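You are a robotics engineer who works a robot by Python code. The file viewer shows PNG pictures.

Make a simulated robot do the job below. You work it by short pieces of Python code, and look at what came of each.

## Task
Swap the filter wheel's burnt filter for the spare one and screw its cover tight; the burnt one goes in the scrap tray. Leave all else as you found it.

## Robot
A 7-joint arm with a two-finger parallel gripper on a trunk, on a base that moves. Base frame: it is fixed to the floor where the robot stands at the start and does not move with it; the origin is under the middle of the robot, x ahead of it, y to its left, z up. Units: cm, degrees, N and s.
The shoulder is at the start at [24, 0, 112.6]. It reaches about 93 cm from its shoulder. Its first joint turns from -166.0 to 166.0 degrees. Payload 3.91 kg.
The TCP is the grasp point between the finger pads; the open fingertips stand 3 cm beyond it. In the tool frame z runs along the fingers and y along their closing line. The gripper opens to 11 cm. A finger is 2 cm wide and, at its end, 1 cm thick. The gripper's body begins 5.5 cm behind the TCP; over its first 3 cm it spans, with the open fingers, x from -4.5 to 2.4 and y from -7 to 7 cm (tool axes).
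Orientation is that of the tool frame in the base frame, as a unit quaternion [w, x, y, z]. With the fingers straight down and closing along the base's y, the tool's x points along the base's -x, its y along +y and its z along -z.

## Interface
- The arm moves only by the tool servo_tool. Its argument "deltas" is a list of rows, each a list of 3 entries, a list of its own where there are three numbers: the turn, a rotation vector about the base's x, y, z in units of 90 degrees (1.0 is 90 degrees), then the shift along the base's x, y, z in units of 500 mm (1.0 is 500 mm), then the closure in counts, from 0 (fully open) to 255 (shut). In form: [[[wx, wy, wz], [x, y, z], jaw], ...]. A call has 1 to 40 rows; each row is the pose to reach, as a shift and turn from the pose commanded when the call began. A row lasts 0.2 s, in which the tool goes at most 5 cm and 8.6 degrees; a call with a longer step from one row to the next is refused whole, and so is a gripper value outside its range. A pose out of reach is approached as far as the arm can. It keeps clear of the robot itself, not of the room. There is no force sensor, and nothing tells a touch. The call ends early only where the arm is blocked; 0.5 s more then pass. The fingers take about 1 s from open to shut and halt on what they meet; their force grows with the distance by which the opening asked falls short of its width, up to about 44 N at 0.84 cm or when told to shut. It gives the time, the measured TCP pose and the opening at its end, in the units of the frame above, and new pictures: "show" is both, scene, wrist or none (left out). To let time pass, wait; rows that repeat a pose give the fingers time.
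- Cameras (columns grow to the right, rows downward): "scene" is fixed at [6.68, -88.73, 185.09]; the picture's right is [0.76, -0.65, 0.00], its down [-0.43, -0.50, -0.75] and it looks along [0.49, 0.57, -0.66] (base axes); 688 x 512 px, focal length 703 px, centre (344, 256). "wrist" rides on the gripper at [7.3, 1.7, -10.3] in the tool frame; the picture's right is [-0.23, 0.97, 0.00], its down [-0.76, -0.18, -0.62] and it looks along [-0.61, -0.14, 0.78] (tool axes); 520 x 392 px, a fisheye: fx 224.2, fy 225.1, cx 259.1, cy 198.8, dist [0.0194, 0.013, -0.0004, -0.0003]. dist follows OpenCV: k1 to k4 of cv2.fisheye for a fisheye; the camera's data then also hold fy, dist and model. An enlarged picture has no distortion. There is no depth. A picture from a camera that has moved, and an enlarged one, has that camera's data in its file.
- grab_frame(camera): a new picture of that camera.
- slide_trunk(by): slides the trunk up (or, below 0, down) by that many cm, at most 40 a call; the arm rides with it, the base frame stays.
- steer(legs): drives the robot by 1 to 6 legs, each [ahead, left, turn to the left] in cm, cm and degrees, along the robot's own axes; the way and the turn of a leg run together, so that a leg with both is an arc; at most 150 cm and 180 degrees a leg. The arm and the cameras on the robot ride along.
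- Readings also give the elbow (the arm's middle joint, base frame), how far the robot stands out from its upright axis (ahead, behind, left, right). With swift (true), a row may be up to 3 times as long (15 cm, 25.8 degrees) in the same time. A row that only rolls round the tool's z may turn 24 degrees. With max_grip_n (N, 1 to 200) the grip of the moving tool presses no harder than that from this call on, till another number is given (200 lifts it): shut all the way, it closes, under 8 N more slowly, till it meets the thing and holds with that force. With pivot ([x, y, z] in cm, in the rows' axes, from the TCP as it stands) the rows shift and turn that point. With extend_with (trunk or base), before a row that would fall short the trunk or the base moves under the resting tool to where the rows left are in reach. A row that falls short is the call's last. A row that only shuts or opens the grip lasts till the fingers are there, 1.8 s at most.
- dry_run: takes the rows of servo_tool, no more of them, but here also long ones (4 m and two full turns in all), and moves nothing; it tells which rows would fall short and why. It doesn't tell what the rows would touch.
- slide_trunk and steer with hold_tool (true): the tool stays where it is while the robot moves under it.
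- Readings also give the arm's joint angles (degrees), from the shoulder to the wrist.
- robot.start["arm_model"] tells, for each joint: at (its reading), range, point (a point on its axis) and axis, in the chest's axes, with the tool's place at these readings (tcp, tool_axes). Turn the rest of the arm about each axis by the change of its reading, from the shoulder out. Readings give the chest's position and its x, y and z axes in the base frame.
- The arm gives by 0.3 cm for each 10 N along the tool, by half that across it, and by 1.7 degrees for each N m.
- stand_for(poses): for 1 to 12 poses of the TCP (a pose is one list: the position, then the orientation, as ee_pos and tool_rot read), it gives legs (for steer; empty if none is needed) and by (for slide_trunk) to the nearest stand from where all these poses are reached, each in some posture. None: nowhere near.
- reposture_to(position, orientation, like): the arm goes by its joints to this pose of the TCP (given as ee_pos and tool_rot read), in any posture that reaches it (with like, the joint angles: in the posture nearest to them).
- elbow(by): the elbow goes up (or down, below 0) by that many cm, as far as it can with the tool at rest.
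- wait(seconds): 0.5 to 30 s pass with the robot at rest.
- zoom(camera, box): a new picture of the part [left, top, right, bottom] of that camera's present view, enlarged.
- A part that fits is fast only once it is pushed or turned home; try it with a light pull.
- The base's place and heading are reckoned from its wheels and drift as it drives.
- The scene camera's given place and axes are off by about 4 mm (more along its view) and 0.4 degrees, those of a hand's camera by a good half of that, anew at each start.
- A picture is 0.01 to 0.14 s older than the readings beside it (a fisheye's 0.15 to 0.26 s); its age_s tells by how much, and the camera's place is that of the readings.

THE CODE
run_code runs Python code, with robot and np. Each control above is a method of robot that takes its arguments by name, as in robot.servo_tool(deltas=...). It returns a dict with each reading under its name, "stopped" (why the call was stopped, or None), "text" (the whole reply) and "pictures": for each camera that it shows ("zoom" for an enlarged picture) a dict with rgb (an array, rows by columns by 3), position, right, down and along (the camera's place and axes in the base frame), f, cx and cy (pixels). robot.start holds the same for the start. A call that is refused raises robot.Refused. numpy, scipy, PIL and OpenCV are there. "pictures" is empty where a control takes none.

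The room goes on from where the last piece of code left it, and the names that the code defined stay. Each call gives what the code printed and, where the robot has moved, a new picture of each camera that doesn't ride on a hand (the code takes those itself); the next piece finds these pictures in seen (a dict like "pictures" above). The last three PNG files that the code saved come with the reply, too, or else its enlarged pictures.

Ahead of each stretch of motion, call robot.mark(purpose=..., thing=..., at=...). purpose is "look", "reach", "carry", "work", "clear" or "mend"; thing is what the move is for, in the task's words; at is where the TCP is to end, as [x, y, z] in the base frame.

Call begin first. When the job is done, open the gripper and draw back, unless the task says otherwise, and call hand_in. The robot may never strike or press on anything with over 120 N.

Request:
begin()

```text
The code runs in /workdir/runs/start0.
time_s: 0.0
ee_pos: [46.65, 20.48, 107.51]
tool_rot: [0.0, 0.0, 1.0, 0.0]
finger_gap: 11.0
joint angles: [-108.8, 94.1, 62.6, 134.7, 67.1, 106.0, 149.8]
elbow: [15.36, 34.99, 116.79]
trunk travel left (down, up): [-64.1, 4.1]
robot x, y, heading: [-0.28, 0.15, 0.1]
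stands out: [51.6, 34.0, 42.1, 34.0]
chest position: [14.16, 0.07, 112.66]
chest axes: [[1.0, 0.0, 0.0], [0.0, 1.0, 0.0], [0.0, 0.0, 1.0]]
at 0 s; pictures: scene
```

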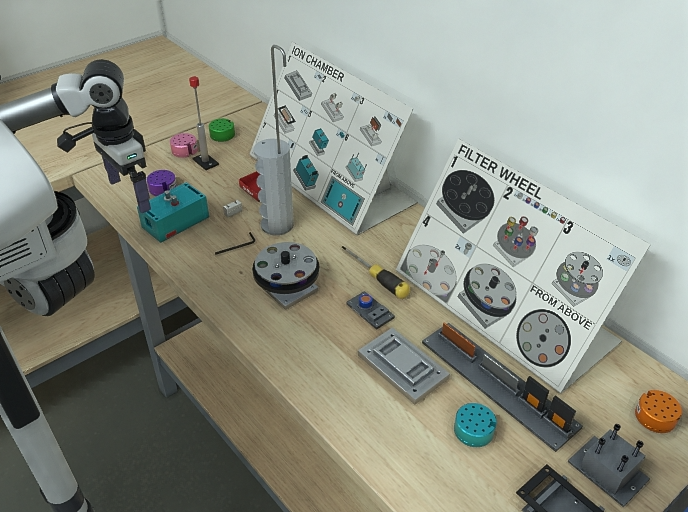

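```python
print(robot.start.keys())
for k,v in robot.start.items():
    if k!='pictures': print(k,v)
from PIL import Image
def save(p,name):
    Image.fromarray(p['rgb']).save(name)
z=robot.zoom(camera='scene',box=[390,130,660,400]);print(z['pictures'].keys(), z['pictures']['zoom']['rgb'].shape)
save(z['pictures']['zoom'],'a.png')
z=robot.zoom(camera='scene',box=[235,225,335,315]);save(z['pictures']['zoom'],'b.png')
z=robot.zoom(camera='scene',box=[325,235,425,335]);save(z['pictures']['zoom'],'c.png')
```

```text
dict_keys(['stopped', 'text', 'time_s', 'ee_pos', 'tool_rot', 'finger_gap', 'joint angles', 'elbow', 'trunk travel left (down, up)', 'robot x, y, heading', 'stands out', 'chest position', 'chest axes', 'pictures', 'arm_model'])
stopped None
text time_s: 0.0
ee_pos: [46.65, 20.48, 107.51]
tool_rot: [0.0, 0.0, 1.0, 0.0]
finger_gap: 11.0
joint angles: [-108.8, 94.1, 62.6, 134.7, 67.1, 106.0, 149.8]
elbow: [15.36, 34.99, 116.79]
trunk travel left (down, up): [-64.1, 4.1]
robot x, y, heading: [-0.28, 0.15, 0.1]
stands out: [51.6, 34.0, 42.1, 34.0]
chest position: [14.16, 0.07, 112.66]
chest axes: [[1.0, 0.0, 0.0], [0.0, 1.0, 0.0], [0.0, 0.0, 1.0]]
time_s 0.0
ee_pos [46.65, 20.48, 107.51]
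tool_rot [0.0, 0.0, 1.0, 0.0]
finger_gap 11.0
joint angles [-108.8, 94.1, 62.6, 134.7, 67.1, 106.0, 149.8]
elbow [15.36, 34.99, 116.79]
trunk travel left (down, up) [-64.1, 4.1]
robot x, y, heading [-0.28, 0.15, 0.1]
stands out [51.6, 34.0, 42.1, 34.0]
chest position [14.16, 0.07, 112.66]
chest axes [[1.0, 0.0, 0.0], [0.0, 1.0, 0.0], [0.0, 0.0, 1.0]]
arm_model {'at': [-108.77, 94.07, 62.61, 134.71, 67.14, 106.03, 149.8], 'range': [[-164.0, 164.0], [-66.0, 124.0], [-147.0, 147.0], [2.0, 147.0], [-164.0, 164.0], [-115.0, 115.0], [-172.0, 172.0]], 'point': [[10.0, 0.0, 10.0], [10.0, 0.0, 0.0], [6.53, 10.2, 0.77], [1.45, 34.9, 4.17], [12.33, 32.33, 8.67], [32.66, 20.5, 15.43], [32.66, 20.5, 8.43]], 'axis': [[0.0, 0.0, -1.0], [0.9468, 0.3218, 0.0], [-0.321, 0.9444, 0.071], [0.4153, 0.2077, -0.8857], [0.8308, -0.4833, 0.2762], [0.5029, 0.8644, -0.0001], [0.0, -0.0001, -1.0]], 'slides': [False, False, False, False, False, False, False], 'tcp': [32.66, 20.5, -5.07], 'tool_axes': [[-1.0, -0.0001, 0.0], [-0.0001, 1.0, -0.0001], [0.0, -0.0001, -1.0]]}
dict_keys(['zoom']) (512, 688, 3)
at 0 s; pictures: a.png, b.png, c.png
```

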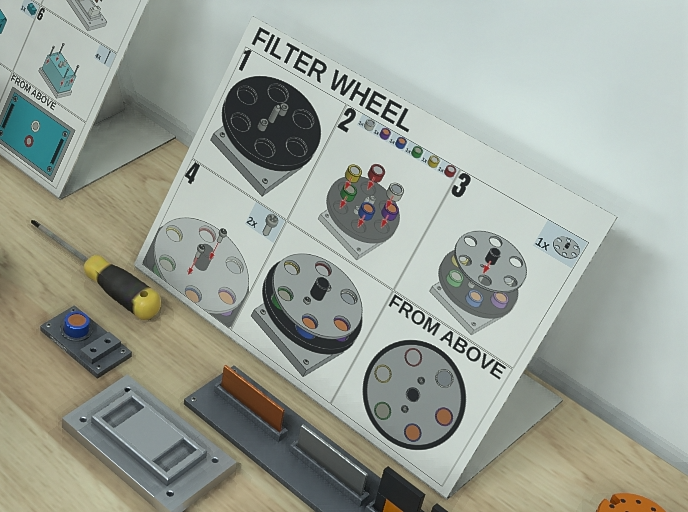

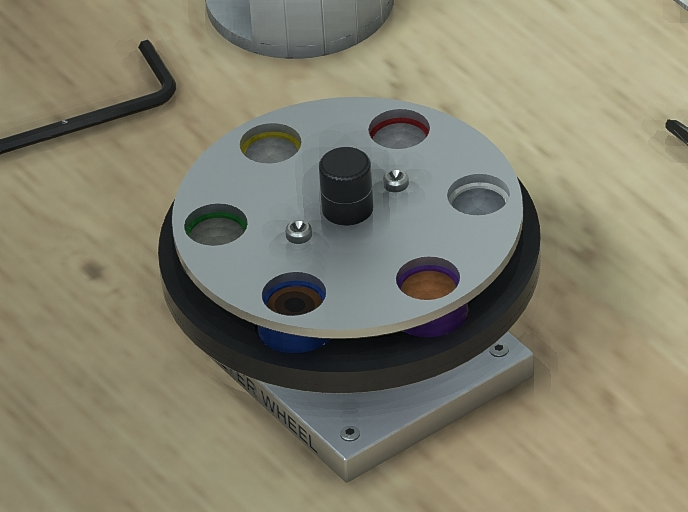

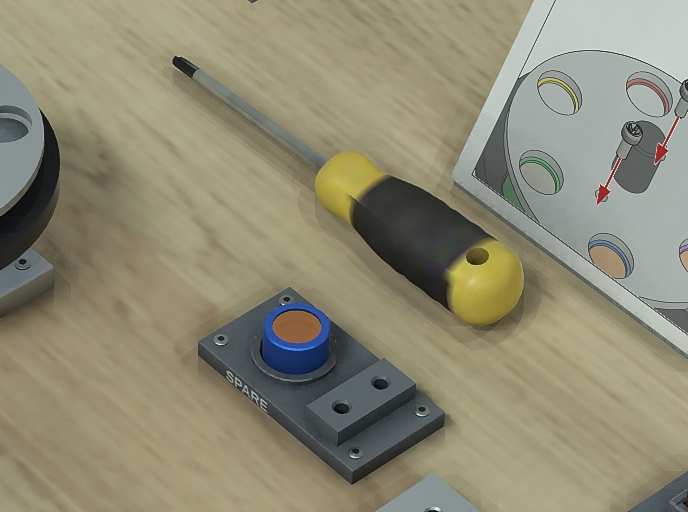

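```python
z=robot.zoom(camera='scene',box=[190,130,330,260]);save(z['pictures']['zoom'],'a.png')
z=robot.zoom(camera='scene',box=[200,30,350,240]);save(z['pictures']['zoom'],'b.png')
z=robot.zoom(camera='scene',box=[395,195,535,335]);save(z['pictures']['zoom'],'c.png')
print({k:v for k,v in z['pictures']['zoom'].items() if k!='rgb'})
print({k:v for k,v in robot.start['pictures']['scene'].items() if k!='rgb'})
```

```text
{'position': array([  6.68, -88.73, 185.09]), 'right': array([ 0.7603, -0.6496,  0.    ]), 'down': array([-0.427 , -0.4997, -0.7536]), 'along': array([ 0.4896,  0.573 , -0.6573]), 'f': 2572.3, 'cx': -98.5, 'cy': 223.1, 'age_s': 0.026}
{'position': array([  6.68, -88.73, 185.09]), 'right': array([ 0.7603, -0.6496,  0.    ]), 'down': array([-0.427 , -0.4997, -0.7536]), 'along': array([ 0.4896,  0.573 , -0.6573]), 'f': 703.4, 'cx': 344.0, 'cy': 256.0, 'age_s': 0.026}
at 0 s; pictures: a.png, b.png, c.png
```

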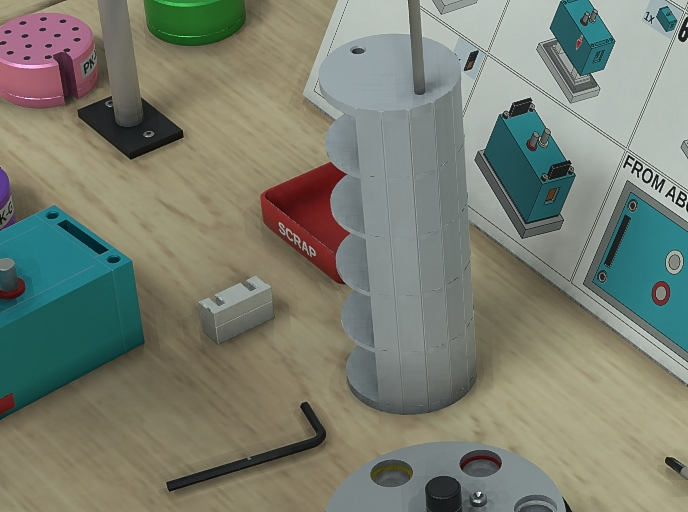

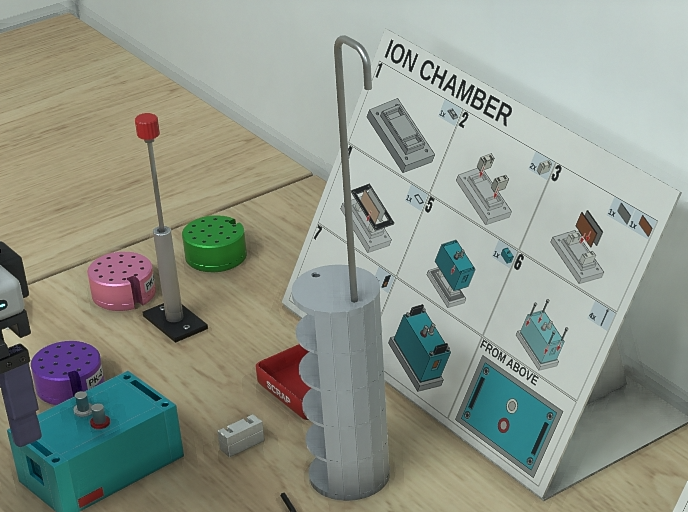

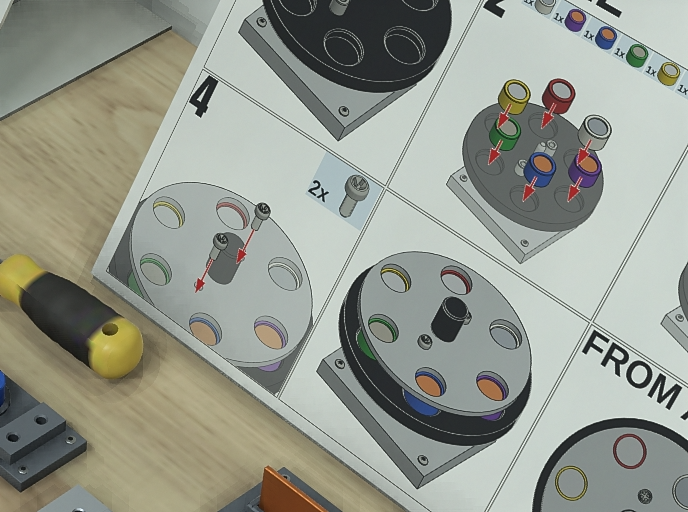

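```python
z=robot.zoom(camera='scene',box=[435,160,545,260]);save(z['pictures']['zoom'],'a.png')
z=robot.zoom(camera='scene',box=[530,230,640,320]);save(z['pictures']['zoom'],'b.png')
w=robot.grab_frame(camera='wrist');save(w['pictures']['wrist'],'c.png')
print({k:v for k,v in w['pictures']['wrist'].items() if k!='rgb'})
```

```text
{'position': array([ 39.31,  22.25, 117.65]), 'right': array([2.264e-01, 9.741e-01, 6.000e-04]), 'down': array([ 0.7624, -0.1776,  0.6224]), 'along': array([ 0.6063, -0.1405, -0.7828]), 'f': 224.2, 'cx': 259.1, 'cy': 198.8, 'fy': 225.1, 'dist': array([ 0.0194,  0.013 , -0.0004, -0.0003]), 'model': 'fisheye', 'age_s': 0.181}
at 0 s; pictures: a.png, b.png, c.png
```

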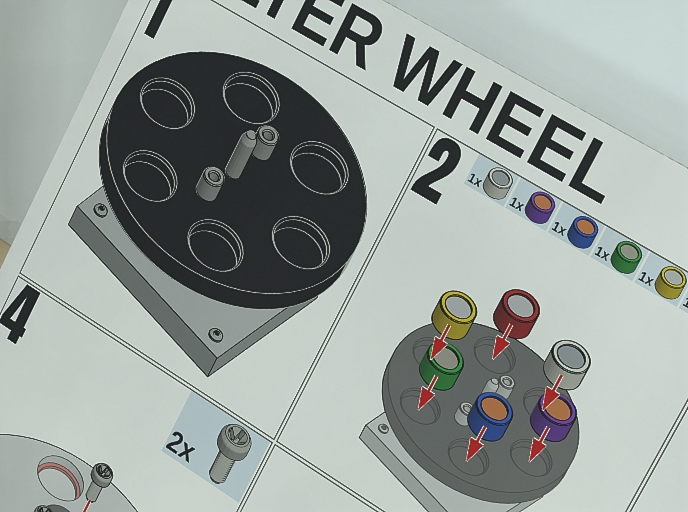

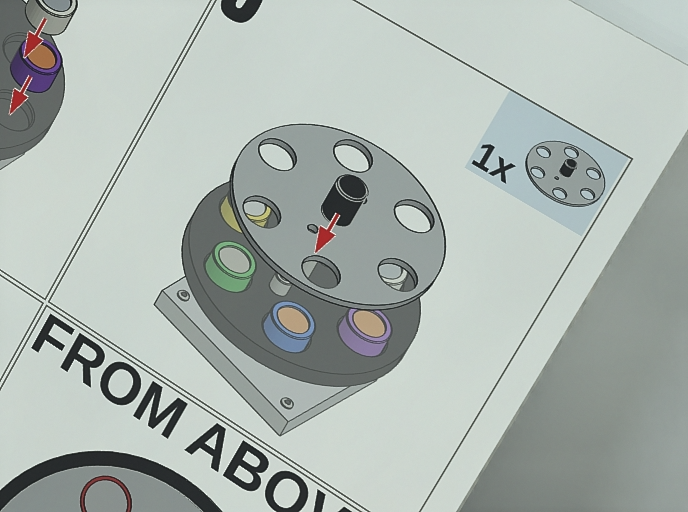

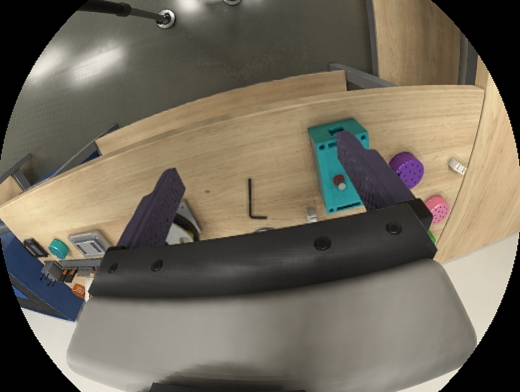

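```python
import cv2
from scipy.spatial.transform import Rotation as Rot
def ray(p,u,v):
    if p.get('model')=='fisheye':
        K=np.array([[p['f'],0,p['cx']],[0,p['fy'],p['cy']],[0,0,1.]])
        xd=(u-p['cx'])/p['f'];yd=(v-p['cy'])/p['fy'];td=np.hypot(xd,yd);t=td;k=p['dist']
        for i in range(30): t=td/(1+k[0]*t**2+k[1]*t**4+k[2]*t**6+k[3]*t**8)
        s=np.sin(t)/max(td,1e-9)
        d=xd*s*p['right']+yd*s*p['down']+np.cos(t)*p['along']
    else:
        d=(u-p['cx'])/p['f']*p['right']+(v-p['cy'])/p.get('fy',p['f'])*p['down']+p['along']
    return np.array(p['position'],float),d/np.linalg.norm(d)
def onz(p,u,v,z):
    o,d=ray(p,u,v);return o+d*(z-o[2])/d[2]
def proj(p,X):
    X=np.asarray(X,float)-p['position'];x=X@p['right'];y=X@p['down'];z=X@p['along']
    if p.get('model')=='fisheye':
        r=np.hypot(x,y);t=np.arctan2(r,z);k=p['dist'];td=t*(1+k[0]*t**2+k[1]*t**4+k[2]*t**6+k[3]*t**8)
        return np.stack([p['cx']+p['f']*td*x/r,p['cy']+p['fy']*td*y/r],-1)
    return np.stack([p['cx']+p['f']*x/z,p['cy']+p.get('fy',p['f'])*y/z],-1)
def tri(*rays):
    A=np.zeros((3,3));b=np.zeros(3)
    for o,d in rays:
        M=np.eye(3)-np.outer(d,d);A+=M;b+=M@o
    X=np.linalg.solve(A,b)
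    return X,[float(np.linalg.norm(np.cross(X-o,d))) for o,d in rays]
def Z(cam,box,name=None):
    p=robot.zoom(camera=cam,box=box)['pictures']['zoom']
    if name: save(p,name)
    return p
np.set_printoptions(precision=2,suppress=True)
w0=Z('wrist',[170,140,330,260],'a.png')
s0=Z('scene',[180,180,320,290],'b.png')
w1=Z('wrist',[290,100,430,230],'c.png')
print({k:v for k,v in w0.items() if k!='rgb'})
```

```text
{'position': array([ 39.31,  22.25, 117.65]), 'right': array([0.23, 0.97, 0.  ]), 'down': array([ 0.76, -0.18,  0.62]), 'along': array([ 0.61, -0.14, -0.78]), 'f': 681.1, 'cx': 292.0, 'cy': 255.8, 'age_s': 0.181}
at 0 s; pictures: a.png, b.png, c.png
```

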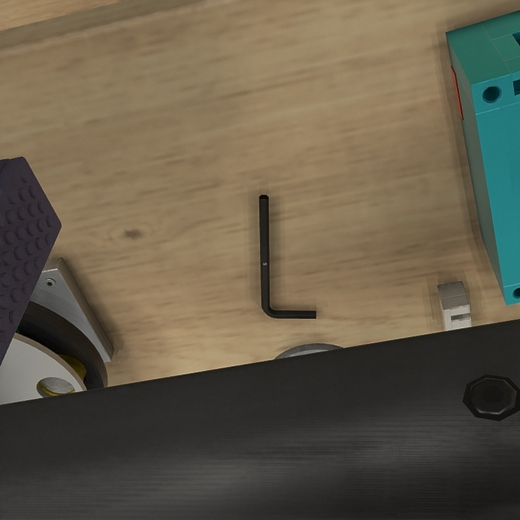

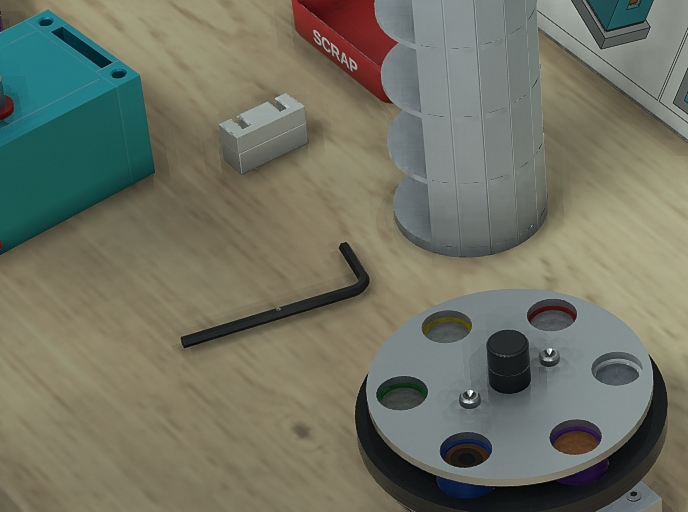

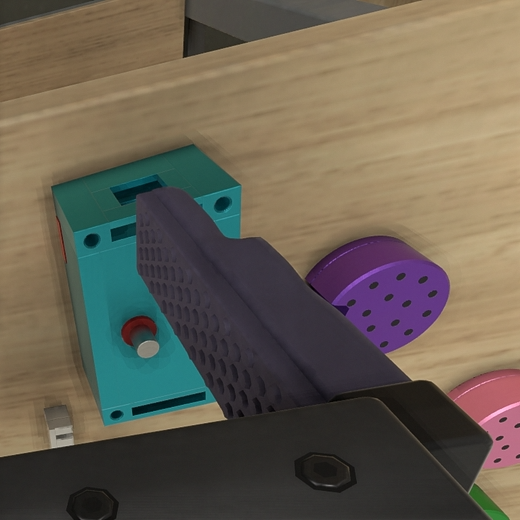

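```python
for n,a,b in [('knot',(132,234),(301,431)),('keyend',(264,197),(183,342)),('keyshort',(316,315),(343,245)),('keydot',(265,264),(278,308.5)),('yellow',(55,386),(446,324))]:
    print(n,tri(ray(w0,*a),ray(s0,*b)))
```

```text
knot (array([60.58,  7.76, 85.74]), [0.21579155460441332, 0.21579155460441912])
keyend (array([59.65, 16.01, 86.08]), [0.25307482010615806, 0.25307482010613797])
keyshort (array([69.28, 16.99, 86.03]), [0.32444859158063666, 0.32444859158060896])
keydot (array([64.2 , 14.91, 86.27]), [0.2718874085497284, 0.2718874085497043])
yellow (array([65.38,  2.66, 92.48]), [0.396739724591011, 0.3967397245909934])
at 0 s; pictures: none, as the robot has not moved
```

```python
sA=Z('scene',[260,240,315,285],'a.png')
sB=Z('scene',[342,283,402,333],'b.png')
sC=Z('scene',[335,238,420,302],'c.png')
```

```text
at 0 s; pictures: a.png, b.png, c.png
```

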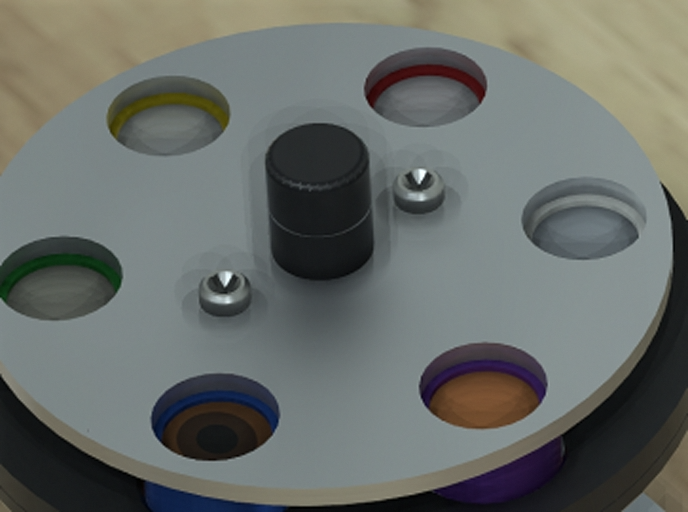

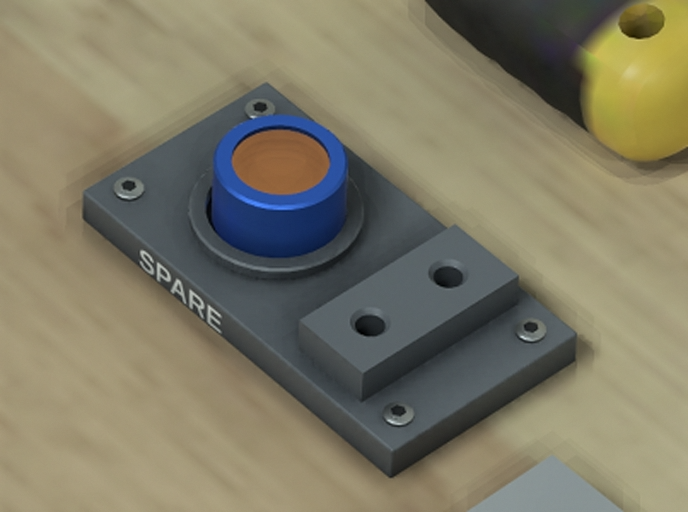

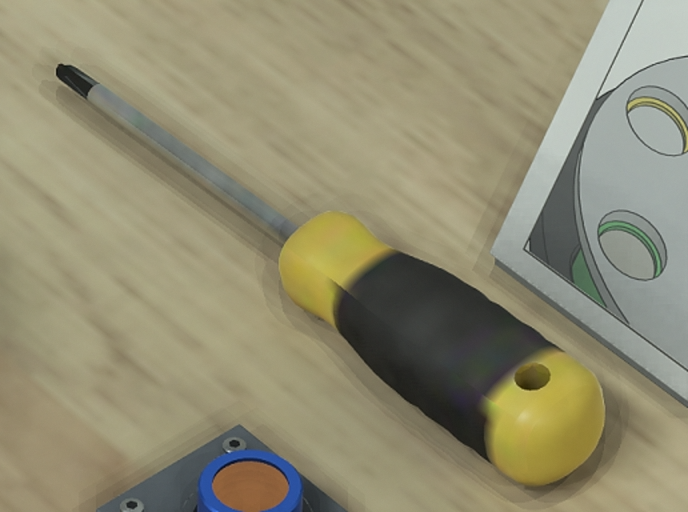

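```python
T=85.8
print('cover holes')
H={'yellow':(168,115),'red':(426,87),'white':(584,218),'purple':(483,385),'blue':(215,417),'green':(58,278)}
for z in (91.8,92.4):
    P={k:onz(sA,*v,z) for k,v in H.items()}
    c=np.mean(list(P.values()),0);print(z,c)
    for k,v in P.items(): print(k,v,np.linalg.norm(v-c),np.degrees(np.arctan2(*(v-c)[[1,0]])))
    print('screws',onz(sA,225,299,z),onz(sA,419,197,z), 'knobbase',onz(sA,322,243,z))
    print('knob dia',np.linalg.norm(onz(sA,271,243,z)-onz(sA,373,243,z)),'screw dia',np.linalg.norm(onz(sA,198,297,z)-onz(sA,251,297,z)),'hole',np.linalg.norm(onz(sA,151,417,z)-onz(sA,280,417,z)))
    for h in (1.5,2,2.5,3): print(h,onz(sA,318,155,z+h))
    for h in (.3,.4,.5,.6): print(h,onz(sA,225,280,z+h))
print('spare')
for n,uv,z in [('c1',(83,217),T),('c2',(391,477),T),('c3',(576,360),T),('c2top',(391,450),T+.6),('c2top',(391,450),T+.8),('c0',(266,83),T+.7),('ring',(277,215),T+.9),('ftop',(280,160),T+2.3),('ftop',(280,160),T+2.6),('h1',(369,322),T+1.6),('h2',(448,274),T+1.6),('blk bottom',(361,398),T+.7),('blk top',(361,371),T+1.5)]:
    print(n,onz(sB,*uv,z))
print('fdia',np.linalg.norm(onz(sB,213,162,T+2.4)-onz(sB,347,162,T+2.4)))
print('driver')
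for n,uv,z in [('tip',(58,68),T+1.0),('tip',(58,68),T+1.5),('hs',(292,236),T+1.4),('end',(575,450),T+1.6),('ballc',(545,420),T+1.6),('w1',(445,268),T+1.6),('w2',(385,393),T+1.6)]:
    print(n,onz(sC,*uv,z))
S=robot.start['pictures']['scene']
for n,uv,z in [('rack',(279,224),T),('racktop',(273,149),T+20),('racktop',(273,149),T+19),('hook',(275,46),T+38),('placard L',(397,268),T),('placard R',(563,392),T),('placard TL',(460,139),T+25),('ion R',(358,232),T),('ion L',(250,155),T),('tray',(240,187),T),('teal',(209,215),T),('teal',(163,243),T)]:
    print(n,onz(S,*uv,z))
```

```text
cover holes
91.8 [66.15 -1.16 91.8 ]
yellow [66.21  3.51 91.8 ] 4.668565575969121 89.33452116816403
red [70.19  1.12 91.8 ] 4.638154493675316 29.46586013678666
white [70.14 -3.52 91.8 ] 4.632437853799451 -30.657670810537205
purple [66.11 -5.81 91.8 ] 4.650798413336661 -90.52665325571802
blue [62.12 -3.47 91.8 ] 4.64889866128286 -150.2666052493347
green [62.15  1.21 91.8 ] 4.646805059700567 149.3540112269661
screws [64.05 -1.13 91.8 ] [68.27 -1.18 91.8 ] knobbase [66.22 -1.05 91.8 ]
knob dia 1.7933681766779461 screw dia 0.9247558544918865 hole 2.213385032562167
1.5 [66.61 -0.55 93.3 ]
2 [66.28 -1.03 93.8 ]
2.5 [65.96 -1.52 94.3 ]
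3 [65.63 -2.   94.8 ]
0.3 [64.16 -1.02 92.1 ]
0.4 [64.1  -1.11 92.2 ]
0.5 [64.04 -1.2  92.3 ]
0.6 [63.97 -1.3  92.4 ]
92.4 [65.77 -1.72 92.4 ]
yellow [65.82  2.91 92.4 ] 4.638539427983466 89.33452116816395
red [69.78  0.54 92.4 ] 4.608323936314333 29.465860136786645
white [69.73 -4.07 92.4 ] 4.602644063336573 -30.65767081053735
purple [65.73 -6.34 92.4 ] 4.620886535879238 -90.52665325571796
blue [61.76 -4.01 92.4 ] 4.618999002190052 -150.26660524933467
green [61.8   0.63 92.4 ] 4.616918865726737 149.35401122696615
screws [63.68 -1.7  92.4 ] [67.87 -1.75 92.4 ] knobbase [65.84 -1.62 92.4 ]
knob dia 1.7818340261150962 screw dia 0.9188082340320837 hole 2.199149519436042
1.5 [66.22 -1.13 93.9 ]
2 [65.89 -1.61 94.4 ]
2.5 [65.57 -2.09 94.9 ]
3 [65.24 -2.57 95.4 ]
0.3 [63.79 -1.58 92.7 ]
0.4 [63.73 -1.68 92.8 ]
0.5 [63.66 -1.77 92.9 ]
0.6 [63.6  -1.86 93.  ]
spare
c1 [ 71.53 -13.6   85.8 ]
c2 [ 71.44 -22.56  85.8 ]
c3 [ 76.17 -22.61  85.8 ]
c2top [ 71.51 -22.45  86.4 ]
c2top [ 71.38 -22.58  86.6 ]
c0 [ 76.24 -13.65  86.5 ]
ring [ 73.82 -16.67  86.7 ]
ftop [ 73.9  -16.62  88.1 ]
ftop [ 73.7  -16.85  88.4 ]
h1 [ 72.77 -20.43  87.4 ]
h2 [ 74.76 -20.46  87.4 ]
blk bottom [ 71.92 -21.17  86.5 ]
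blk top [ 71.86 -21.2   87.3 ]
fdia 2.563615407100361
driver
tip [81.55 -0.36 86.8 ]
tip [81.17 -0.81 87.3 ]
hs [81.5 -9.8 87.2]
end [ 81.36 -20.43  87.4 ]
ballc [ 81.54 -19.17  87.4 ]
w1 [ 83.52 -13.44  87.4 ]
w2 [ 79.17 -15.85  87.4 ]
rack [76.61 15.78 85.8 ]
racktop [ 76.49  15.68 105.8 ]
racktop [ 77.37  17.   104.8 ]
hook [ 83.59  22.69 123.8 ]
placard L [ 86.63 -12.35  85.8 ]
placard R [ 86.28 -54.83  85.8 ]
placard TL [102.49 -12.06 110.8 ]
ion R [88.32  2.   85.8 ]
ion L [87.93 43.56 85.8 ]
tray [78.01 33.48 85.8 ]
teal [66.34 28.92 85.8 ]
teal [53.26 26.92 85.8 ]
at 0 s; pictures: none, as the robot has not moved
```

```python
AM=robot.start['arm_model']
def fk(q,chest):
    R=np.eye(3);t=np.zeros(3);pts=[]
    for i in range(7):
        p=np.array(AM['point'][i]);a=np.array(AM['axis'][i]);a=a/np.linalg.norm(a)
        pts.append(R@p+t+chest)
        Ri=Rot.from_rotvec(a*np.radians(q[i]-AM['at'][i])).as_matrix()
        t=R@(p-Ri@p)+t;R=R@Ri
    return R@np.array(AM['tcp'])+t+chest, R@np.array(AM['tool_axes']).T, np.array(pts)
print(fk(AM['at'],np.array(robot.start['chest position'])))
def q2R(q): return Rot.from_quat([q[1],q[2],q[3],q[0]]).as_matrix()
def R2q(R):
    q=Rot.from_matrix(R).as_quat();return [float(q[3]),float(q[0]),float(q[1]),float(q[2])]
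print('rod base',onz(S,279,153,105.8))
for z in (120,124,128,132): print(z,onz(S,273,48,z))
print('red rod',onz(S,206,163,86.3),[onz(S,194,80,z) for z in (104,108,112)])
print('edge',onz(S,76,178,T),onz(S,200,305,T),onz(S,380,500,T))
print('rail',onz(S,422,343,T),onz(S,557,452,T),onz(S,583,430,T),'plate',onz(S,358,353,T),onz(S,414,403,T),onz(S,449,378,T))
sD=Z('scene',[366,258,416,304],'a.png')
sE=Z('scene',[336,240,380,274],'b.png')
sF=Z('scene',[228,160,288,210],'c.png')
```

```text
(array([ 46.82,  20.57, 107.59]), array([[-1., -0.,  0.],
       [-0.,  1., -0.],
       [ 0., -0., -1.]]), array([[ 24.16,   0.07, 122.66],
       [ 24.16,   0.07, 112.66],
       [ 20.69,  10.27, 113.43],
       [ 15.61,  34.97, 116.83],
       [ 26.49,  32.4 , 121.33],
       [ 46.82,  20.57, 128.09],
       [ 46.82,  20.57, 121.09]]))
rod base [ 76.54  13.65 105.8 ]
120 [ 87.45  29.08 120.  ]
124 [ 82.49  21.84 124.  ]
128 [ 77.52  14.6  128.  ]
132 [ 72.56   7.36 132.  ]
red rod [76.99 47.06 86.3 ] [array([ 81.81,  55.99, 104.  ]), array([ 78.11,  48.85, 108.  ]), array([ 74.4 ,  41.71, 112.  ])]
edge [49.47 62.86 85.8 ] [49.23  5.16 85.8 ] [ 47.79 -49.13  85.8 ]
rail [ 75.62 -30.63  85.8 ] [ 75.47 -61.59  85.8 ] [ 82.27 -61.82  85.8 ] plate [ 64.83 -24.67  85.8 ] [ 64.69 -39.51  85.8 ] [ 73.34 -39.67  85.8 ]
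at 0 s; pictures: a.png, b.png, c.png
```

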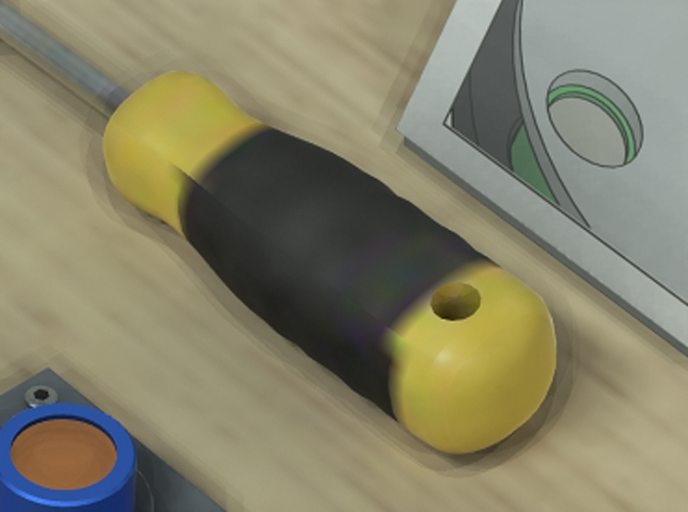

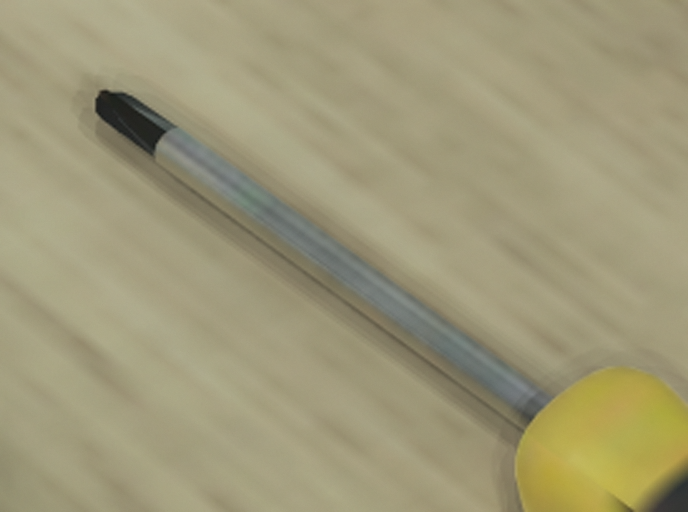

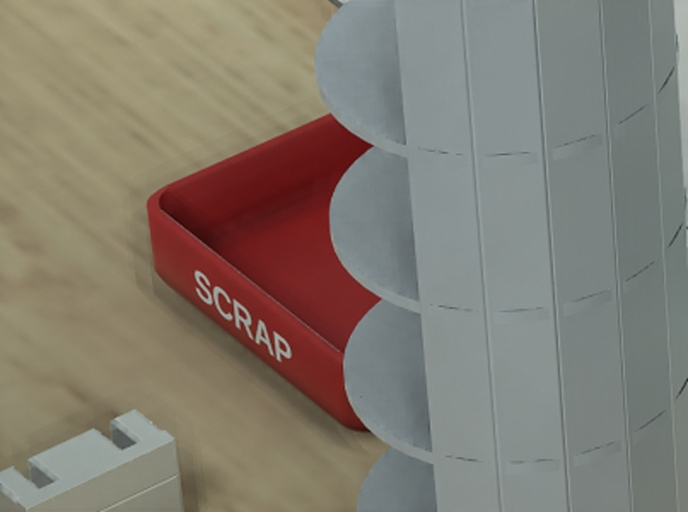

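```python
def ray_axis(p,uv,A,d):
    o,r=ray(p,*uv);n=np.cross(r,d);n/=np.linalg.norm(n)
    dist=(o-A)@n
    M=np.array([r,-d,n]).T;s=np.linalg.solve(M,A-o)
    return s[1],dist
up=[(130,88),(150,76),(180,70),(205,77),(230,104),(265,127),(300,135),(340,153),(380,178),(420,207),(460,240),(490,263),(520,277),(545,308),(556,345)]
lo=[(104,140),(108,170),(122,193),(150,211),(183,232),(205,266),(240,308),(280,340),(320,366),(360,393),(392,417),(410,435),(440,451),(470,452)]
for zc in (87.4,):
    A=np.array([81.45,0,zc]);d=np.array([0,1.,0])
    for L in (up,lo):
        print([tuple(np.round(ray_axis(sD,uv,A,d),2).tolist()) for uv in L])
    print('butt',onz(sD,535,410,zc),'hole',onz(sD,455,301,zc+1.5))
    print('shaft',[tuple(np.round(ray_axis(sE,uv,A,d),2).tolist()) for uv in [(98,97),(175,128),(156,156),(548,395),(526,418)]])
print('tray',onz(sF,152,272,T),onz(sF,352,432,T),[onz(sF,146,200,T+h) for h in (1.5,2,2.5)],onz(sF,330,114,T+2))
```

```text
[(-9.84, 0.28), (-10.03, 0.68), (-10.49, 1.11), (-11.02, 1.28), (-11.81, 1.16), (-12.72, 1.2), (-13.43, 1.47), (-14.35, 1.65), (-15.35, 1.72), (-16.39, 1.73), (-17.47, 1.68), (-18.26, 1.67), (-18.93, 1.79), (-19.72, 1.61), (-20.35, 1.2)]
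[(-10.08, -0.79), (-10.55, -1.19), (-11.11, -1.37), (-11.83, -1.32), (-12.68, -1.25), (-13.5, -1.5), (-14.65, -1.72), (-15.73, -1.74), (-16.73, -1.67), (-17.74, -1.62), (-18.57, -1.61), (-19.09, -1.67), (-19.77, -1.57), (-20.27, -1.25)]
butt [ 81.51 -20.78  87.4 ] hole [ 81.23 -18.9   88.9 ]
shaft [(-0.72, -0.29), (-2.11, 0.03), (-2.15, -0.45), (-9.84, 0.2), (-9.78, -0.24)]
tray [77.97 33.75 85.8 ] [77.9  25.51 85.8 ] [array([78.43, 34.42, 87.3 ]), array([78.06, 33.79, 87.8 ]), array([77.7 , 33.16, 88.3 ])] [83.41 33.92 87.8 ]
at 0 s; pictures: none, as the robot has not moved
```

```python
from scipy.spatial.transform import Slerp
class St: pass
st=St(); st.p=np.array(robot.start['ee_pos'],float); st.R=q2R(robot.start['tool_rot']); st.jaw=0; st.last=robot.start
def rv(axis,deg): 
    a=np.array(axis,float);return Rot.from_rotvec(a/np.linalg.norm(a)*np.radians(deg)).as_matrix()
Rdown=np.diag([-1.,1,-1])
def Rz(deg): return rv([0,0,1],deg)
def gap2jaw(g): return float(np.clip(255*(1-g/11.),0,255))
def mkrows(poses):
    rows=[]
    for p,R,j in poses:
        w=Rot.from_matrix(R@st.R.T).as_rotvec()/(np.pi/2)
        rows.append([w.tolist(),((np.array(p)-st.p)/50.).tolist(),int(round(j))])
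    return rows
def ang(Ra,Rb): return np.degrees(Rot.from_matrix(Ra@Rb.T).magnitude())
def path(way,v=3.5,w=7.5,start=None,ease=True,smooth=0):
    """way: list of (p,R,jaw); flowing path, resampled to rows"""
    W=[start or (st.p,st.R,st.jaw)]+[(np.array(p,float),R,j) for p,R,j in way]
    cost=[max(np.linalg.norm(b[0]-a[0])/v,ang(a[1],b[1])/w,1e-3) for a,b in zip(W[:-1],W[1:])]
    s=np.r_[0,np.cumsum(cost)];tot=s[-1]
    n=int(np.ceil(tot))+(2 if ease and tot>1 else 0)
    wt=np.ones(n)
    if ease and n>=4: wt[0]=wt[-1]=.35;wt[1]=wt[-2]=.75
    u=np.cumsum(wt)/wt.sum()*tot
    sl=Slerp(s,Rot.from_matrix([x[1] for x in W]))
    P=np.array([x[0] for x in W]);J=np.array([x[2] for x in W],float)
    out=[]
    for t in u:
        t=min(t,tot)
        if smooth:
            h=min(smooth,t,tot-t);ts=np.linspace(t-h,t+h,9)
        else: ts=np.array([t])
        out.append((np.array([np.interp(ts,s,P[:,k]).mean() for k in range(3)]),sl(t).as_matrix(),np.interp(t,s,J)))
    return out
def brief(r):
    print('t',r['time_s'],'pos',r['ee_pos'],'cmd',st.p,'angerr %.2f'%ang(q2R(r['tool_rot']),st.R),'gap',r['finger_gap'],'q',r['joint angles'],'elbow',r['elbow'],'stopped',r['stopped'])
def run(poses,quiet=False,**kw):
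    for i in range(0,len(poses),40):
        ch=poses[i:i+40]
        r=robot.servo_tool(deltas=mkrows(ch),**kw)
        st.last=r
        if r['stopped']:
            print('STOPPED',r['text']);st.p=np.array(r['ee_pos'],float);st.R=q2R(r['tool_rot']);return r
        st.p,st.R,st.jaw=np.array(ch[-1][0],float),ch[-1][1],ch[-1][2]
    if not quiet: brief(r)
    return r
def dry(poses):
    r=robot.dry_run(deltas=mkrows(poses));print(r['text']);return r
lo_,hi_=np.array(AM['range']).T
def ik(p,R,q0,chest,it=60):
    q=np.array(q0,float)
    for i in range(it):
        P,Rr,_=fk(q,chest)
        e=np.r_[p-P,20*Rot.from_matrix(R@Rr.T).as_rotvec()]
        if np.linalg.norm(e)<1e-3:break
        Jm=np.zeros((6,7))
        for k in range(7):
            dq=q.copy();dq[k]+=.01;P2,R2,_=fk(dq,chest)
            Jm[:,k]=np.r_[P2-P,20*Rot.from_matrix(R2@Rr.T).as_rotvec()]/.01
        d=Jm.T@np.linalg.solve(Jm@Jm.T+1e-4*np.eye(6),e)
        q+=d*min(1,10/np.abs(d).max())
    return q,np.linalg.norm(e)
def simq(poses,every=3):
    q=st.last['joint angles'];ch=np.array(st.last['chest position'])
    for i,(p,R,j) in enumerate(poses):
        q,e=ik(p,R,q,ch)
        if i%every==0 or i==len(poses)-1: print(i,p,np.round(q),'elb',fk(q,ch)[2][3],'LIM' if ((q<lo_)|(q>hi_)).any() else '', '%.2f'%e)
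for yaw in (-90,90):
    Rg=rv([1,0,0],30)@Rz(yaw)@Rdown
    print(yaw,Rg)
    pg=np.array([81.45,-19,88.6])
    P=path([(pg-10*Rg[:,2],Rg,100),(pg,Rg,100)])
    simq(P);r=dry(P)
print(r.keys())
```

```text
-90 [[-0.    1.    0.  ]
 [ 0.87  0.    0.5 ]
 [ 0.5   0.   -0.87]]
0 [ 47.36  19.58 107.3 ] [-107.   95.   63.  135.   67.  106.  149.] elb [ 16.77  35.19 117.18]  0.00
3 [ 52.92  12.46 105.66] [-89. 100.  69. 134.  69. 103. 147.] elb [ 28.25  35.24 120.08]  0.00
6 [ 58.99   4.71 103.88] [-68. 104.  78. 127.  72. 103. 150.] elb [ 40.67  30.92 121.83]  0.00
9 [ 65.06  -3.05 102.09] [-47. 104.  85. 114.  75. 105. 159.] elb [ 50.33  23.3  121.83]  0.00
12 [ 71.13 -10.81 100.3 ] [-29. 103.  92.  98.  80. 108. 174.] elb [ 56.6   13.87 120.76] LIM 0.00
15 [ 77.2  -18.56  98.51] [-11. 101.  98.  77.  87. 110. 195.] elb [ 59.62   3.17 119.11] LIM 0.00
18 [ 81.45 -22.5   94.67] [  1.  97. 103.  59.  93. 108. 213.] elb [ 59.92  -3.96 116.37] LIM 0.00
21 [ 81.45 -19.    88.6 ] [ -4.  93. 106.  64.  95. 103. 211.] elb [ 60.31  -0.84 113.72] LIM 0.00
would fall short: row 13, 14, 15, 16, 17, 18, 19, 20, 21, 22 (row 13: joint 6, 7 at its end (1 is at the shoulder); short by 0.6 cm and 1.0 degrees; another posture of the arm reaches the last pose; with extend_with the robot looks for a place from which the rows are in reach)
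90 [[-0.   -1.    0.  ]
 [-0.87  0.    0.5 ]
 [-0.5   0.   -0.87]]
0 [ 47.36  19.58 107.3 ] [-108.   95.   63.  136.   67.  105.  146.] elb [ 16.34  35.08 117.29]  0.00
3 [ 52.92  12.46 105.66] [-94. 103.  69. 138.  71.  95. 117.] elb [ 25.1  35.  122. ]  0.00
6 [ 58.99   4.71 103.88] [-74. 112.  78. 134.  76.  89.  87.] elb [ 36.67  30.9  126.84]  0.00
9 [ 65.06  -3.05 102.09] [-51. 117.  90. 123.  78.  89.  63.] elb [ 46.89  22.97 129.01]  0.00
12 [ 71.13 -10.81 100.3 ] [-30. 116. 101. 106.  79.  93.  46.] elb [ 54.15  13.35 127.91]  0.00
15 [ 77.2  -18.56  98.51] [-10. 111. 109.  81.  79.  99.  36.] elb [ 58.29   2.63 124.37]  0.00
18 [ 81.45 -22.5   94.67] [  3. 103. 115.  59.  82. 102.  33.] elb [ 59.31  -5.04 119.5 ]  0.00
21 [ 81.45 -19.    88.6 ] [ -1. 100. 117.  64.  84.  96.  31.] elb [ 59.97  -2.24 117.19]  0.00
every row is in reach
dict_keys(['stopped', 'text', 'every row is in reach', 'pictures'])
at 0 s; pictures: scene
```

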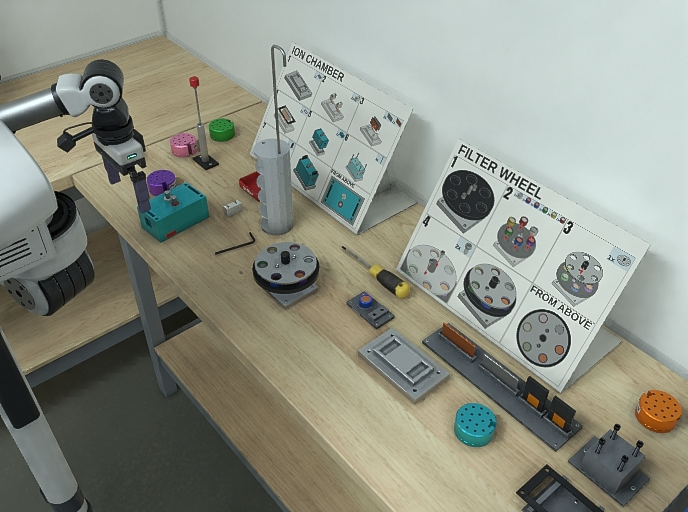

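```python
g=Z('scene',[45,90,185,220],'a.png')
h=Z('scene',[410,310,500,380],'b.png')
print(proj(g,[46.65,20.48,107.51]),proj(g,[46.65,14.98,104.51]),proj(g,[46.65,25.98,104.51]),proj(g,[39.31,22.25,117.65]))
```

```text
[402.14 379.68] [469.6  482.38] [361.83 380.07] [188.71 238.67]
at 0 s; pictures: a.png, b.png
```

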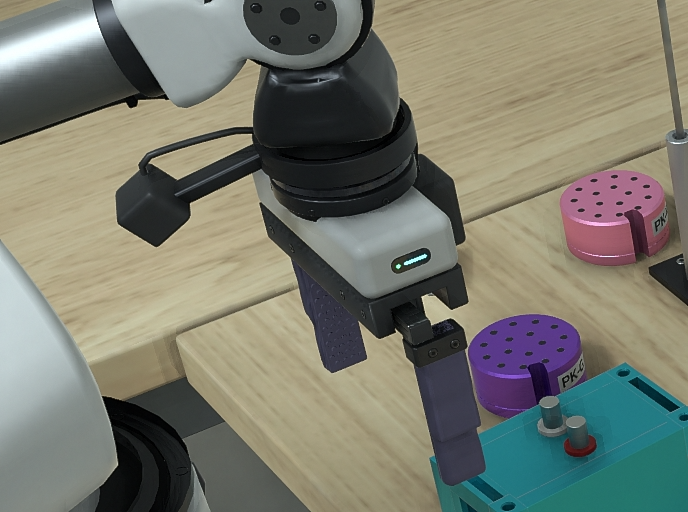

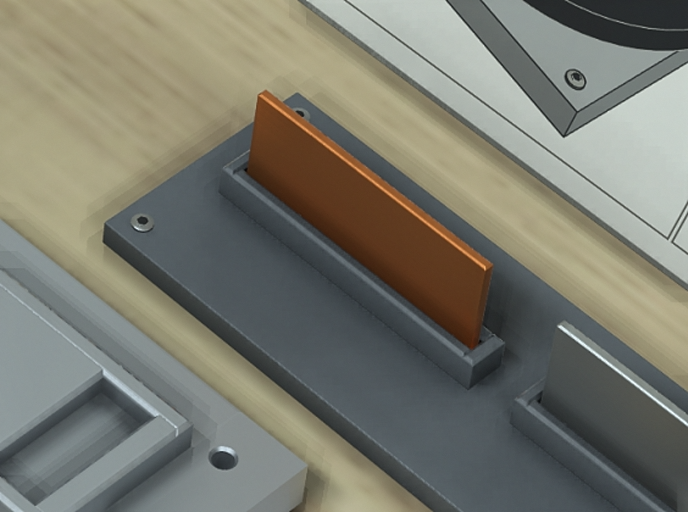

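```python
Rg=rv([1,0,0],20)@Rz(90)@Rdown
pg=np.array([81.45,-18.2,89.1])
ppre=pg-9*Rg[:,2]
sl=Slerp([0,1],Rot.from_matrix([st.R,Rg]))
f=0.56
pm=st.p+(ppre-st.p)*f+np.array([0,0,1.5])
print(pm)
robot.mark(purpose='reach',thing='screwdriver',at=pg.tolist())
r=run(path([(pm,sl(f).as_matrix(),70)]))
W1=robot.grab_frame(camera='wrist')['pictures']['wrist'];save(W1,'a.png')
def Zat(cam,X,half,name=None,base=None):
    b=base or robot.grab_frame(camera=cam)['pictures'][cam]
    u,v=proj(b,X);hh=half*(512/688 if cam=='scene' else 1)
    return Z(cam,[float(u-half),float(v-hh),float(u+half),float(v+hh)],name)
w2=Zat('wrist',[66,-1.4,92],80,'b.png',W1)
```

```text
[ 66.14  -2.9  103.44]
t 2.7 pos [66.12, -2.81, 103.42] cmd [ 66.14  -2.9  103.44] angerr 0.25 gap 8.0 q [-53.0, 111.0, 84.9, 118.8, 77.3, 92.8, 64.0] elbow [47.1, 24.67, 126.12] stopped None
at 3 s; pictures: scene, a.png, b.png
```

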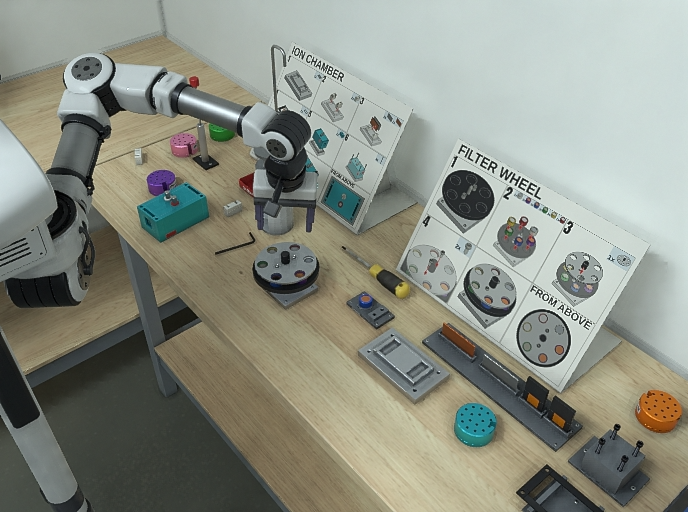

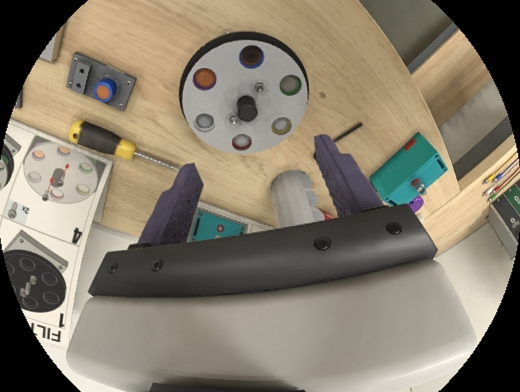

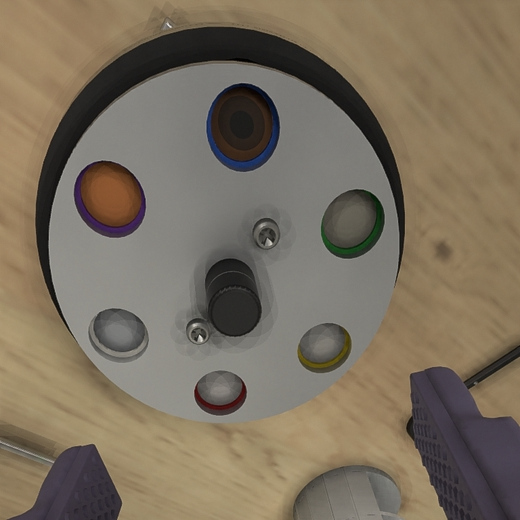

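```python
w2s=Zat('wrist',[66,-1.4,92.5],36,'a.png',W1)
w2h=Zat('wrist',[73.8,-18,87],45,'b.png',W1)
w2d=Zat('wrist',[81.4,-12,87.4],70,'c.png',W1)
print({k:v for k,v in w2h.items() if k!='rgb'})
```

```text
{'position': array([ 59.39,  -9.28, 112.23]), 'right': array([-0.61,  0.79,  0.12]), 'down': array([0.58, 0.34, 0.74]), 'along': array([ 0.55,  0.52, -0.66]), 'f': 522.2, 'cx': 815.6, 'cy': 669.1, 'age_s': 0.206}
at 3 s; pictures: a.png, b.png, c.png
```

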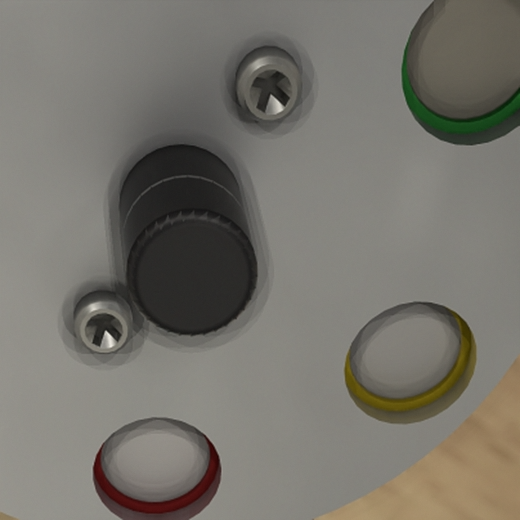

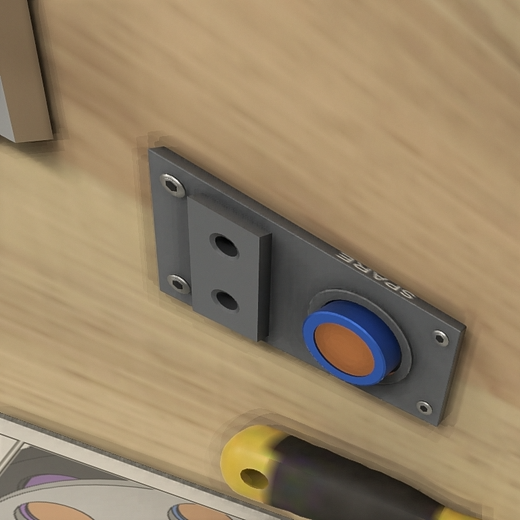

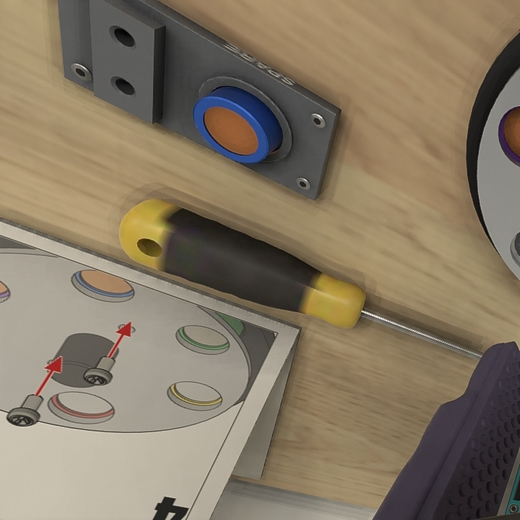

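```python
from scipy.optimize import least_squares
def meta(p): return {k:v for k,v in p.items() if k!='rgb'}
OBS=[]  # (name, cam, meta, uv, sigma_px, Ttool or None)
def iswrist(p): return np.linalg.norm(np.array(p['position'])-np.array(S['position']))>1
def ob(name,p,uv,sig=1.5,tool=None): OBS.append((name,meta(p),np.array(uv,float),sig,tool))
CAL={'scene':np.zeros(6),'wrist':np.zeros(6)}
def corr(p,cal=None):
    c=(cal or CAL)['wrist' if iswrist(p) else 'scene']
    Rc=np.array([p['right'],p['down'],p['along']]).T
    U,_,Vt=np.linalg.svd(Rc);Rc=U@Vt
    R2=Rc@Rot.from_rotvec(np.radians(c[3:])).as_matrix()
    q=dict(p);q['position']=np.array(p['position'])+Rc@c[:3];q['right'],q['down'],q['along']=R2.T
    return q
PTS={}
EXTRA=[]
def ba(verbose=True):
    names=sorted({o[0] for o in OBS})
    X0=[]
    for n in names:
        if n in PTS: X0.append(PTS[n]);continue
        rs=[]
        for o in OBS:
            if o[0]==n:
                a,d=ray(corr(o[1]),*o[2])
                if o[4] is not None: a,d=o[4][1].T@(a-o[4][0]),o[4][1].T@d
                rs.append((a,d))
        X0.append(tri(*rs)[0])
    def res(x,det=False):
        cal={'scene':x[:6],'wrist':x[6:12]};P=dict(zip(names,x[12:].reshape(-1,3)));out=[]
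        for n,m,uv,sig,tool in OBS:
            X=P[n] if tool is None else tool[0]+tool[1]@P[n]
            out.append((proj(corr(m,cal),X)-uv)/sig)
        if det: return out
        ex=[np.atleast_1d(f(P)) for f in EXTRA]
        return np.concatenate(out+ex+[x[:6]/np.array([.3,.3,.6,.3,.3,.3]),x[6:12]/np.array([.17,.17,.3,.17,.17,.17])])
    s=least_squares(res,np.r_[CAL['scene'],CAL['wrist'],np.ravel(X0)])
    CAL['scene'],CAL['wrist']=s.x[:6],s.x[6:12]
    PTS.update(dict(zip(names,s.x[12:].reshape(-1,3))))
    sd=np.sqrt(np.diag(np.linalg.inv(s.jac.T@s.jac)))
    print('cal',CAL,'sd',sd[:12],'cost',s.cost)
    rs=res(s.x,True)
    if verbose:
        for i,n in enumerate(names): print(n,PTS[n],'sd',sd[12+3*i:15+3*i],[round(float(np.linalg.norm(r)),1) for r,o in zip(rs,OBS) if o[0]==n])
for n,a,b in [('knot',(132,234),(301,431)),('keyend',(264,197),(183,342)),('keyshort',(316,315),(343,245)),('keydot',(265,264),(278,308.5))]:
    ob(n,w0,a,2);ob(n,s0,b,2)
ob('knot',w2,(443,250),2)
for k,v in H.items(): ob('c_'+k,sA,v,2)
for k,v in {'blue':(243,127),'purple':(110,199),'white':(119,335),'red':(220.5,393),'yellow':(324.5,348),'green':(352.5,223.5)}.items(): ob('c_'+k,w2,v,1.5)
ob('c_yellow',w0,(55,387),3)
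ob('s1',sA,(225,279),2);ob('s1',w2s,(270,94),2)
ob('s2',sA,(419,177),2);ob('s2',w2s,(104,331),2)
ob('knob',sA,(318,154),2);ob('knob',w2s,(192,275),2)
ob('h1',sB,(369,322),2);ob('h1',w2h,(223,244),1.5)
ob('h2',sB,(448,274),2);ob('h2',w2h,(224,297),1.5)
ob('spare',sB,(280.5,159),2);ob('spare',w2h,(342,348),1.5)
ob('b1',sB,(398,411),2);ob('b1',w2h,(171,185),1.5)
ob('b2',sB,(530,327),2);ob('b2',w2h,(177,284),1.5)
ob('b3',sB,(128,185),2);ob('b3',w2h,(440,338),1.5)
ob('b4',sB,(260,106),2);ob('b4',w2h,(423,408),1.5)
ob('hang',sD,(455,301),3);ob('hang',w2d,(148,247),2)
EXTRA.append(lambda P:np.diff([P['c_'+k][2] for k in H])/.02)
EXTRA.append(lambda P:np.diff([P[k][2] for k in ('b1','b2','b3','b4')])/.02)
EXTRA.append(lambda P:np.array([P['h1'][2]-P['h2'][2]])/.02)
ba()
```

```text
cal {'scene': array([ 0.19,  0.11, -0.41, -0.22,  0.25, -0.47]), 'wrist': array([ 0.14,  0.08,  0.25, -0.14, -0.03,  0.14])} sd [0.27 0.27 0.54 0.12 0.11 0.16 0.12 0.16 0.23 0.15 0.14 0.15] cost 6.234935770914306
b1 [ 72.87 -22.54  85.71] sd [0.17 0.19 0.26] [0.4, 0.5]
b2 [ 76.29 -22.55  85.71] sd [0.18 0.19 0.26] [0.3, 0.6]
b3 [ 72.88 -14.7   85.71] sd [0.17 0.19 0.26] [0.3, 0.2]
b4 [ 76.32 -14.72  85.71] sd [0.18 0.19 0.26] [0.1, 0.2]
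c_blue [62.06 -4.84 91.76] sd [0.14 0.17 0.24] [0.2, 0.2]
c_green [62.07 -0.21 91.76] sd [0.14 0.18 0.24] [0.1, 0.1]
c_purple [66.07 -7.14 91.76] sd [0.14 0.17 0.24] [0.4, 0.4]
c_red [70.11 -0.22 91.75] sd [0.14 0.17 0.24] [0.3, 0.4]
c_white [70.09 -4.83 91.75] sd [0.15 0.17 0.24] [0.1, 0.1]
c_yellow [66.11  2.11 91.75] sd [0.14 0.17 0.24] [0.3, 0.2, 1.2]
h1 [ 73.53 -20.96  86.4 ] sd [0.17 0.19 0.26] [0.1, 0.2]
h2 [ 75.52 -20.98  86.4 ] sd [0.18 0.19 0.26] [0.5, 0.9]
hang [ 82.04 -19.4   87.98] sd [0.2  0.19 0.28] [0.2, 0.3]
keydot [65.03 14.71 85.08] sd [0.15 0.17 0.28] [0.0, 0.0]
keyend [60.46 15.84 84.77] sd [0.14 0.16 0.28] [0.1, 0.1]
keyshort [70.17 16.83 84.89] sd [0.16 0.17 0.29] [0.1, 0.0]
knob [66.12 -2.51 93.91] sd [0.14 0.18 0.26] [0.1, 0.1]
knot [61.28  7.38 84.64] sd [0.13 0.16 0.25] [0.1, 0.3, 0.3]
s1 [64.03 -2.49 92.19] sd [0.14 0.17 0.25] [0.1, 0.1]
s2 [68.24 -2.5  92.18] sd [0.15 0.18 0.26] [0.1, 0.1]
spare [ 74.57 -17.21  87.25] sd [0.17 0.19 0.26] [0.1, 0.1]
at 3 s; pictures: none, as the robot has not moved
```

```python
pg=np.array([82.2,-18.7,88.1])
ppre=pg-8*Rg[:,2]
robot.mark(purpose='reach',thing='screwdriver',at=pg.tolist())
r=run(path([(ppre,Rg,gap2jaw(5.4))]))
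W2=robot.grab_frame(camera='wrist')['pictures']['wrist'];save(W2,'a.png')
w3h=Zat('wrist',[74.5,-18.5,86],55,'b.png',W2)
w3d=Zat('wrist',[82.2,-14,86.5],65,'c.png',W2)
```

```text
t 5.4 pos [82.28, -21.52, 95.8] cmd [ 82.2  -21.44  95.62] angerr 0.12 gap 5.43 q [-4.4, 102.2, 106.0, 63.7, 83.0, 98.1, 33.8] elbow [59.64, -0.28, 119.19] stopped None
at 5 s; pictures: scene, a.png, b.png, c.png
```

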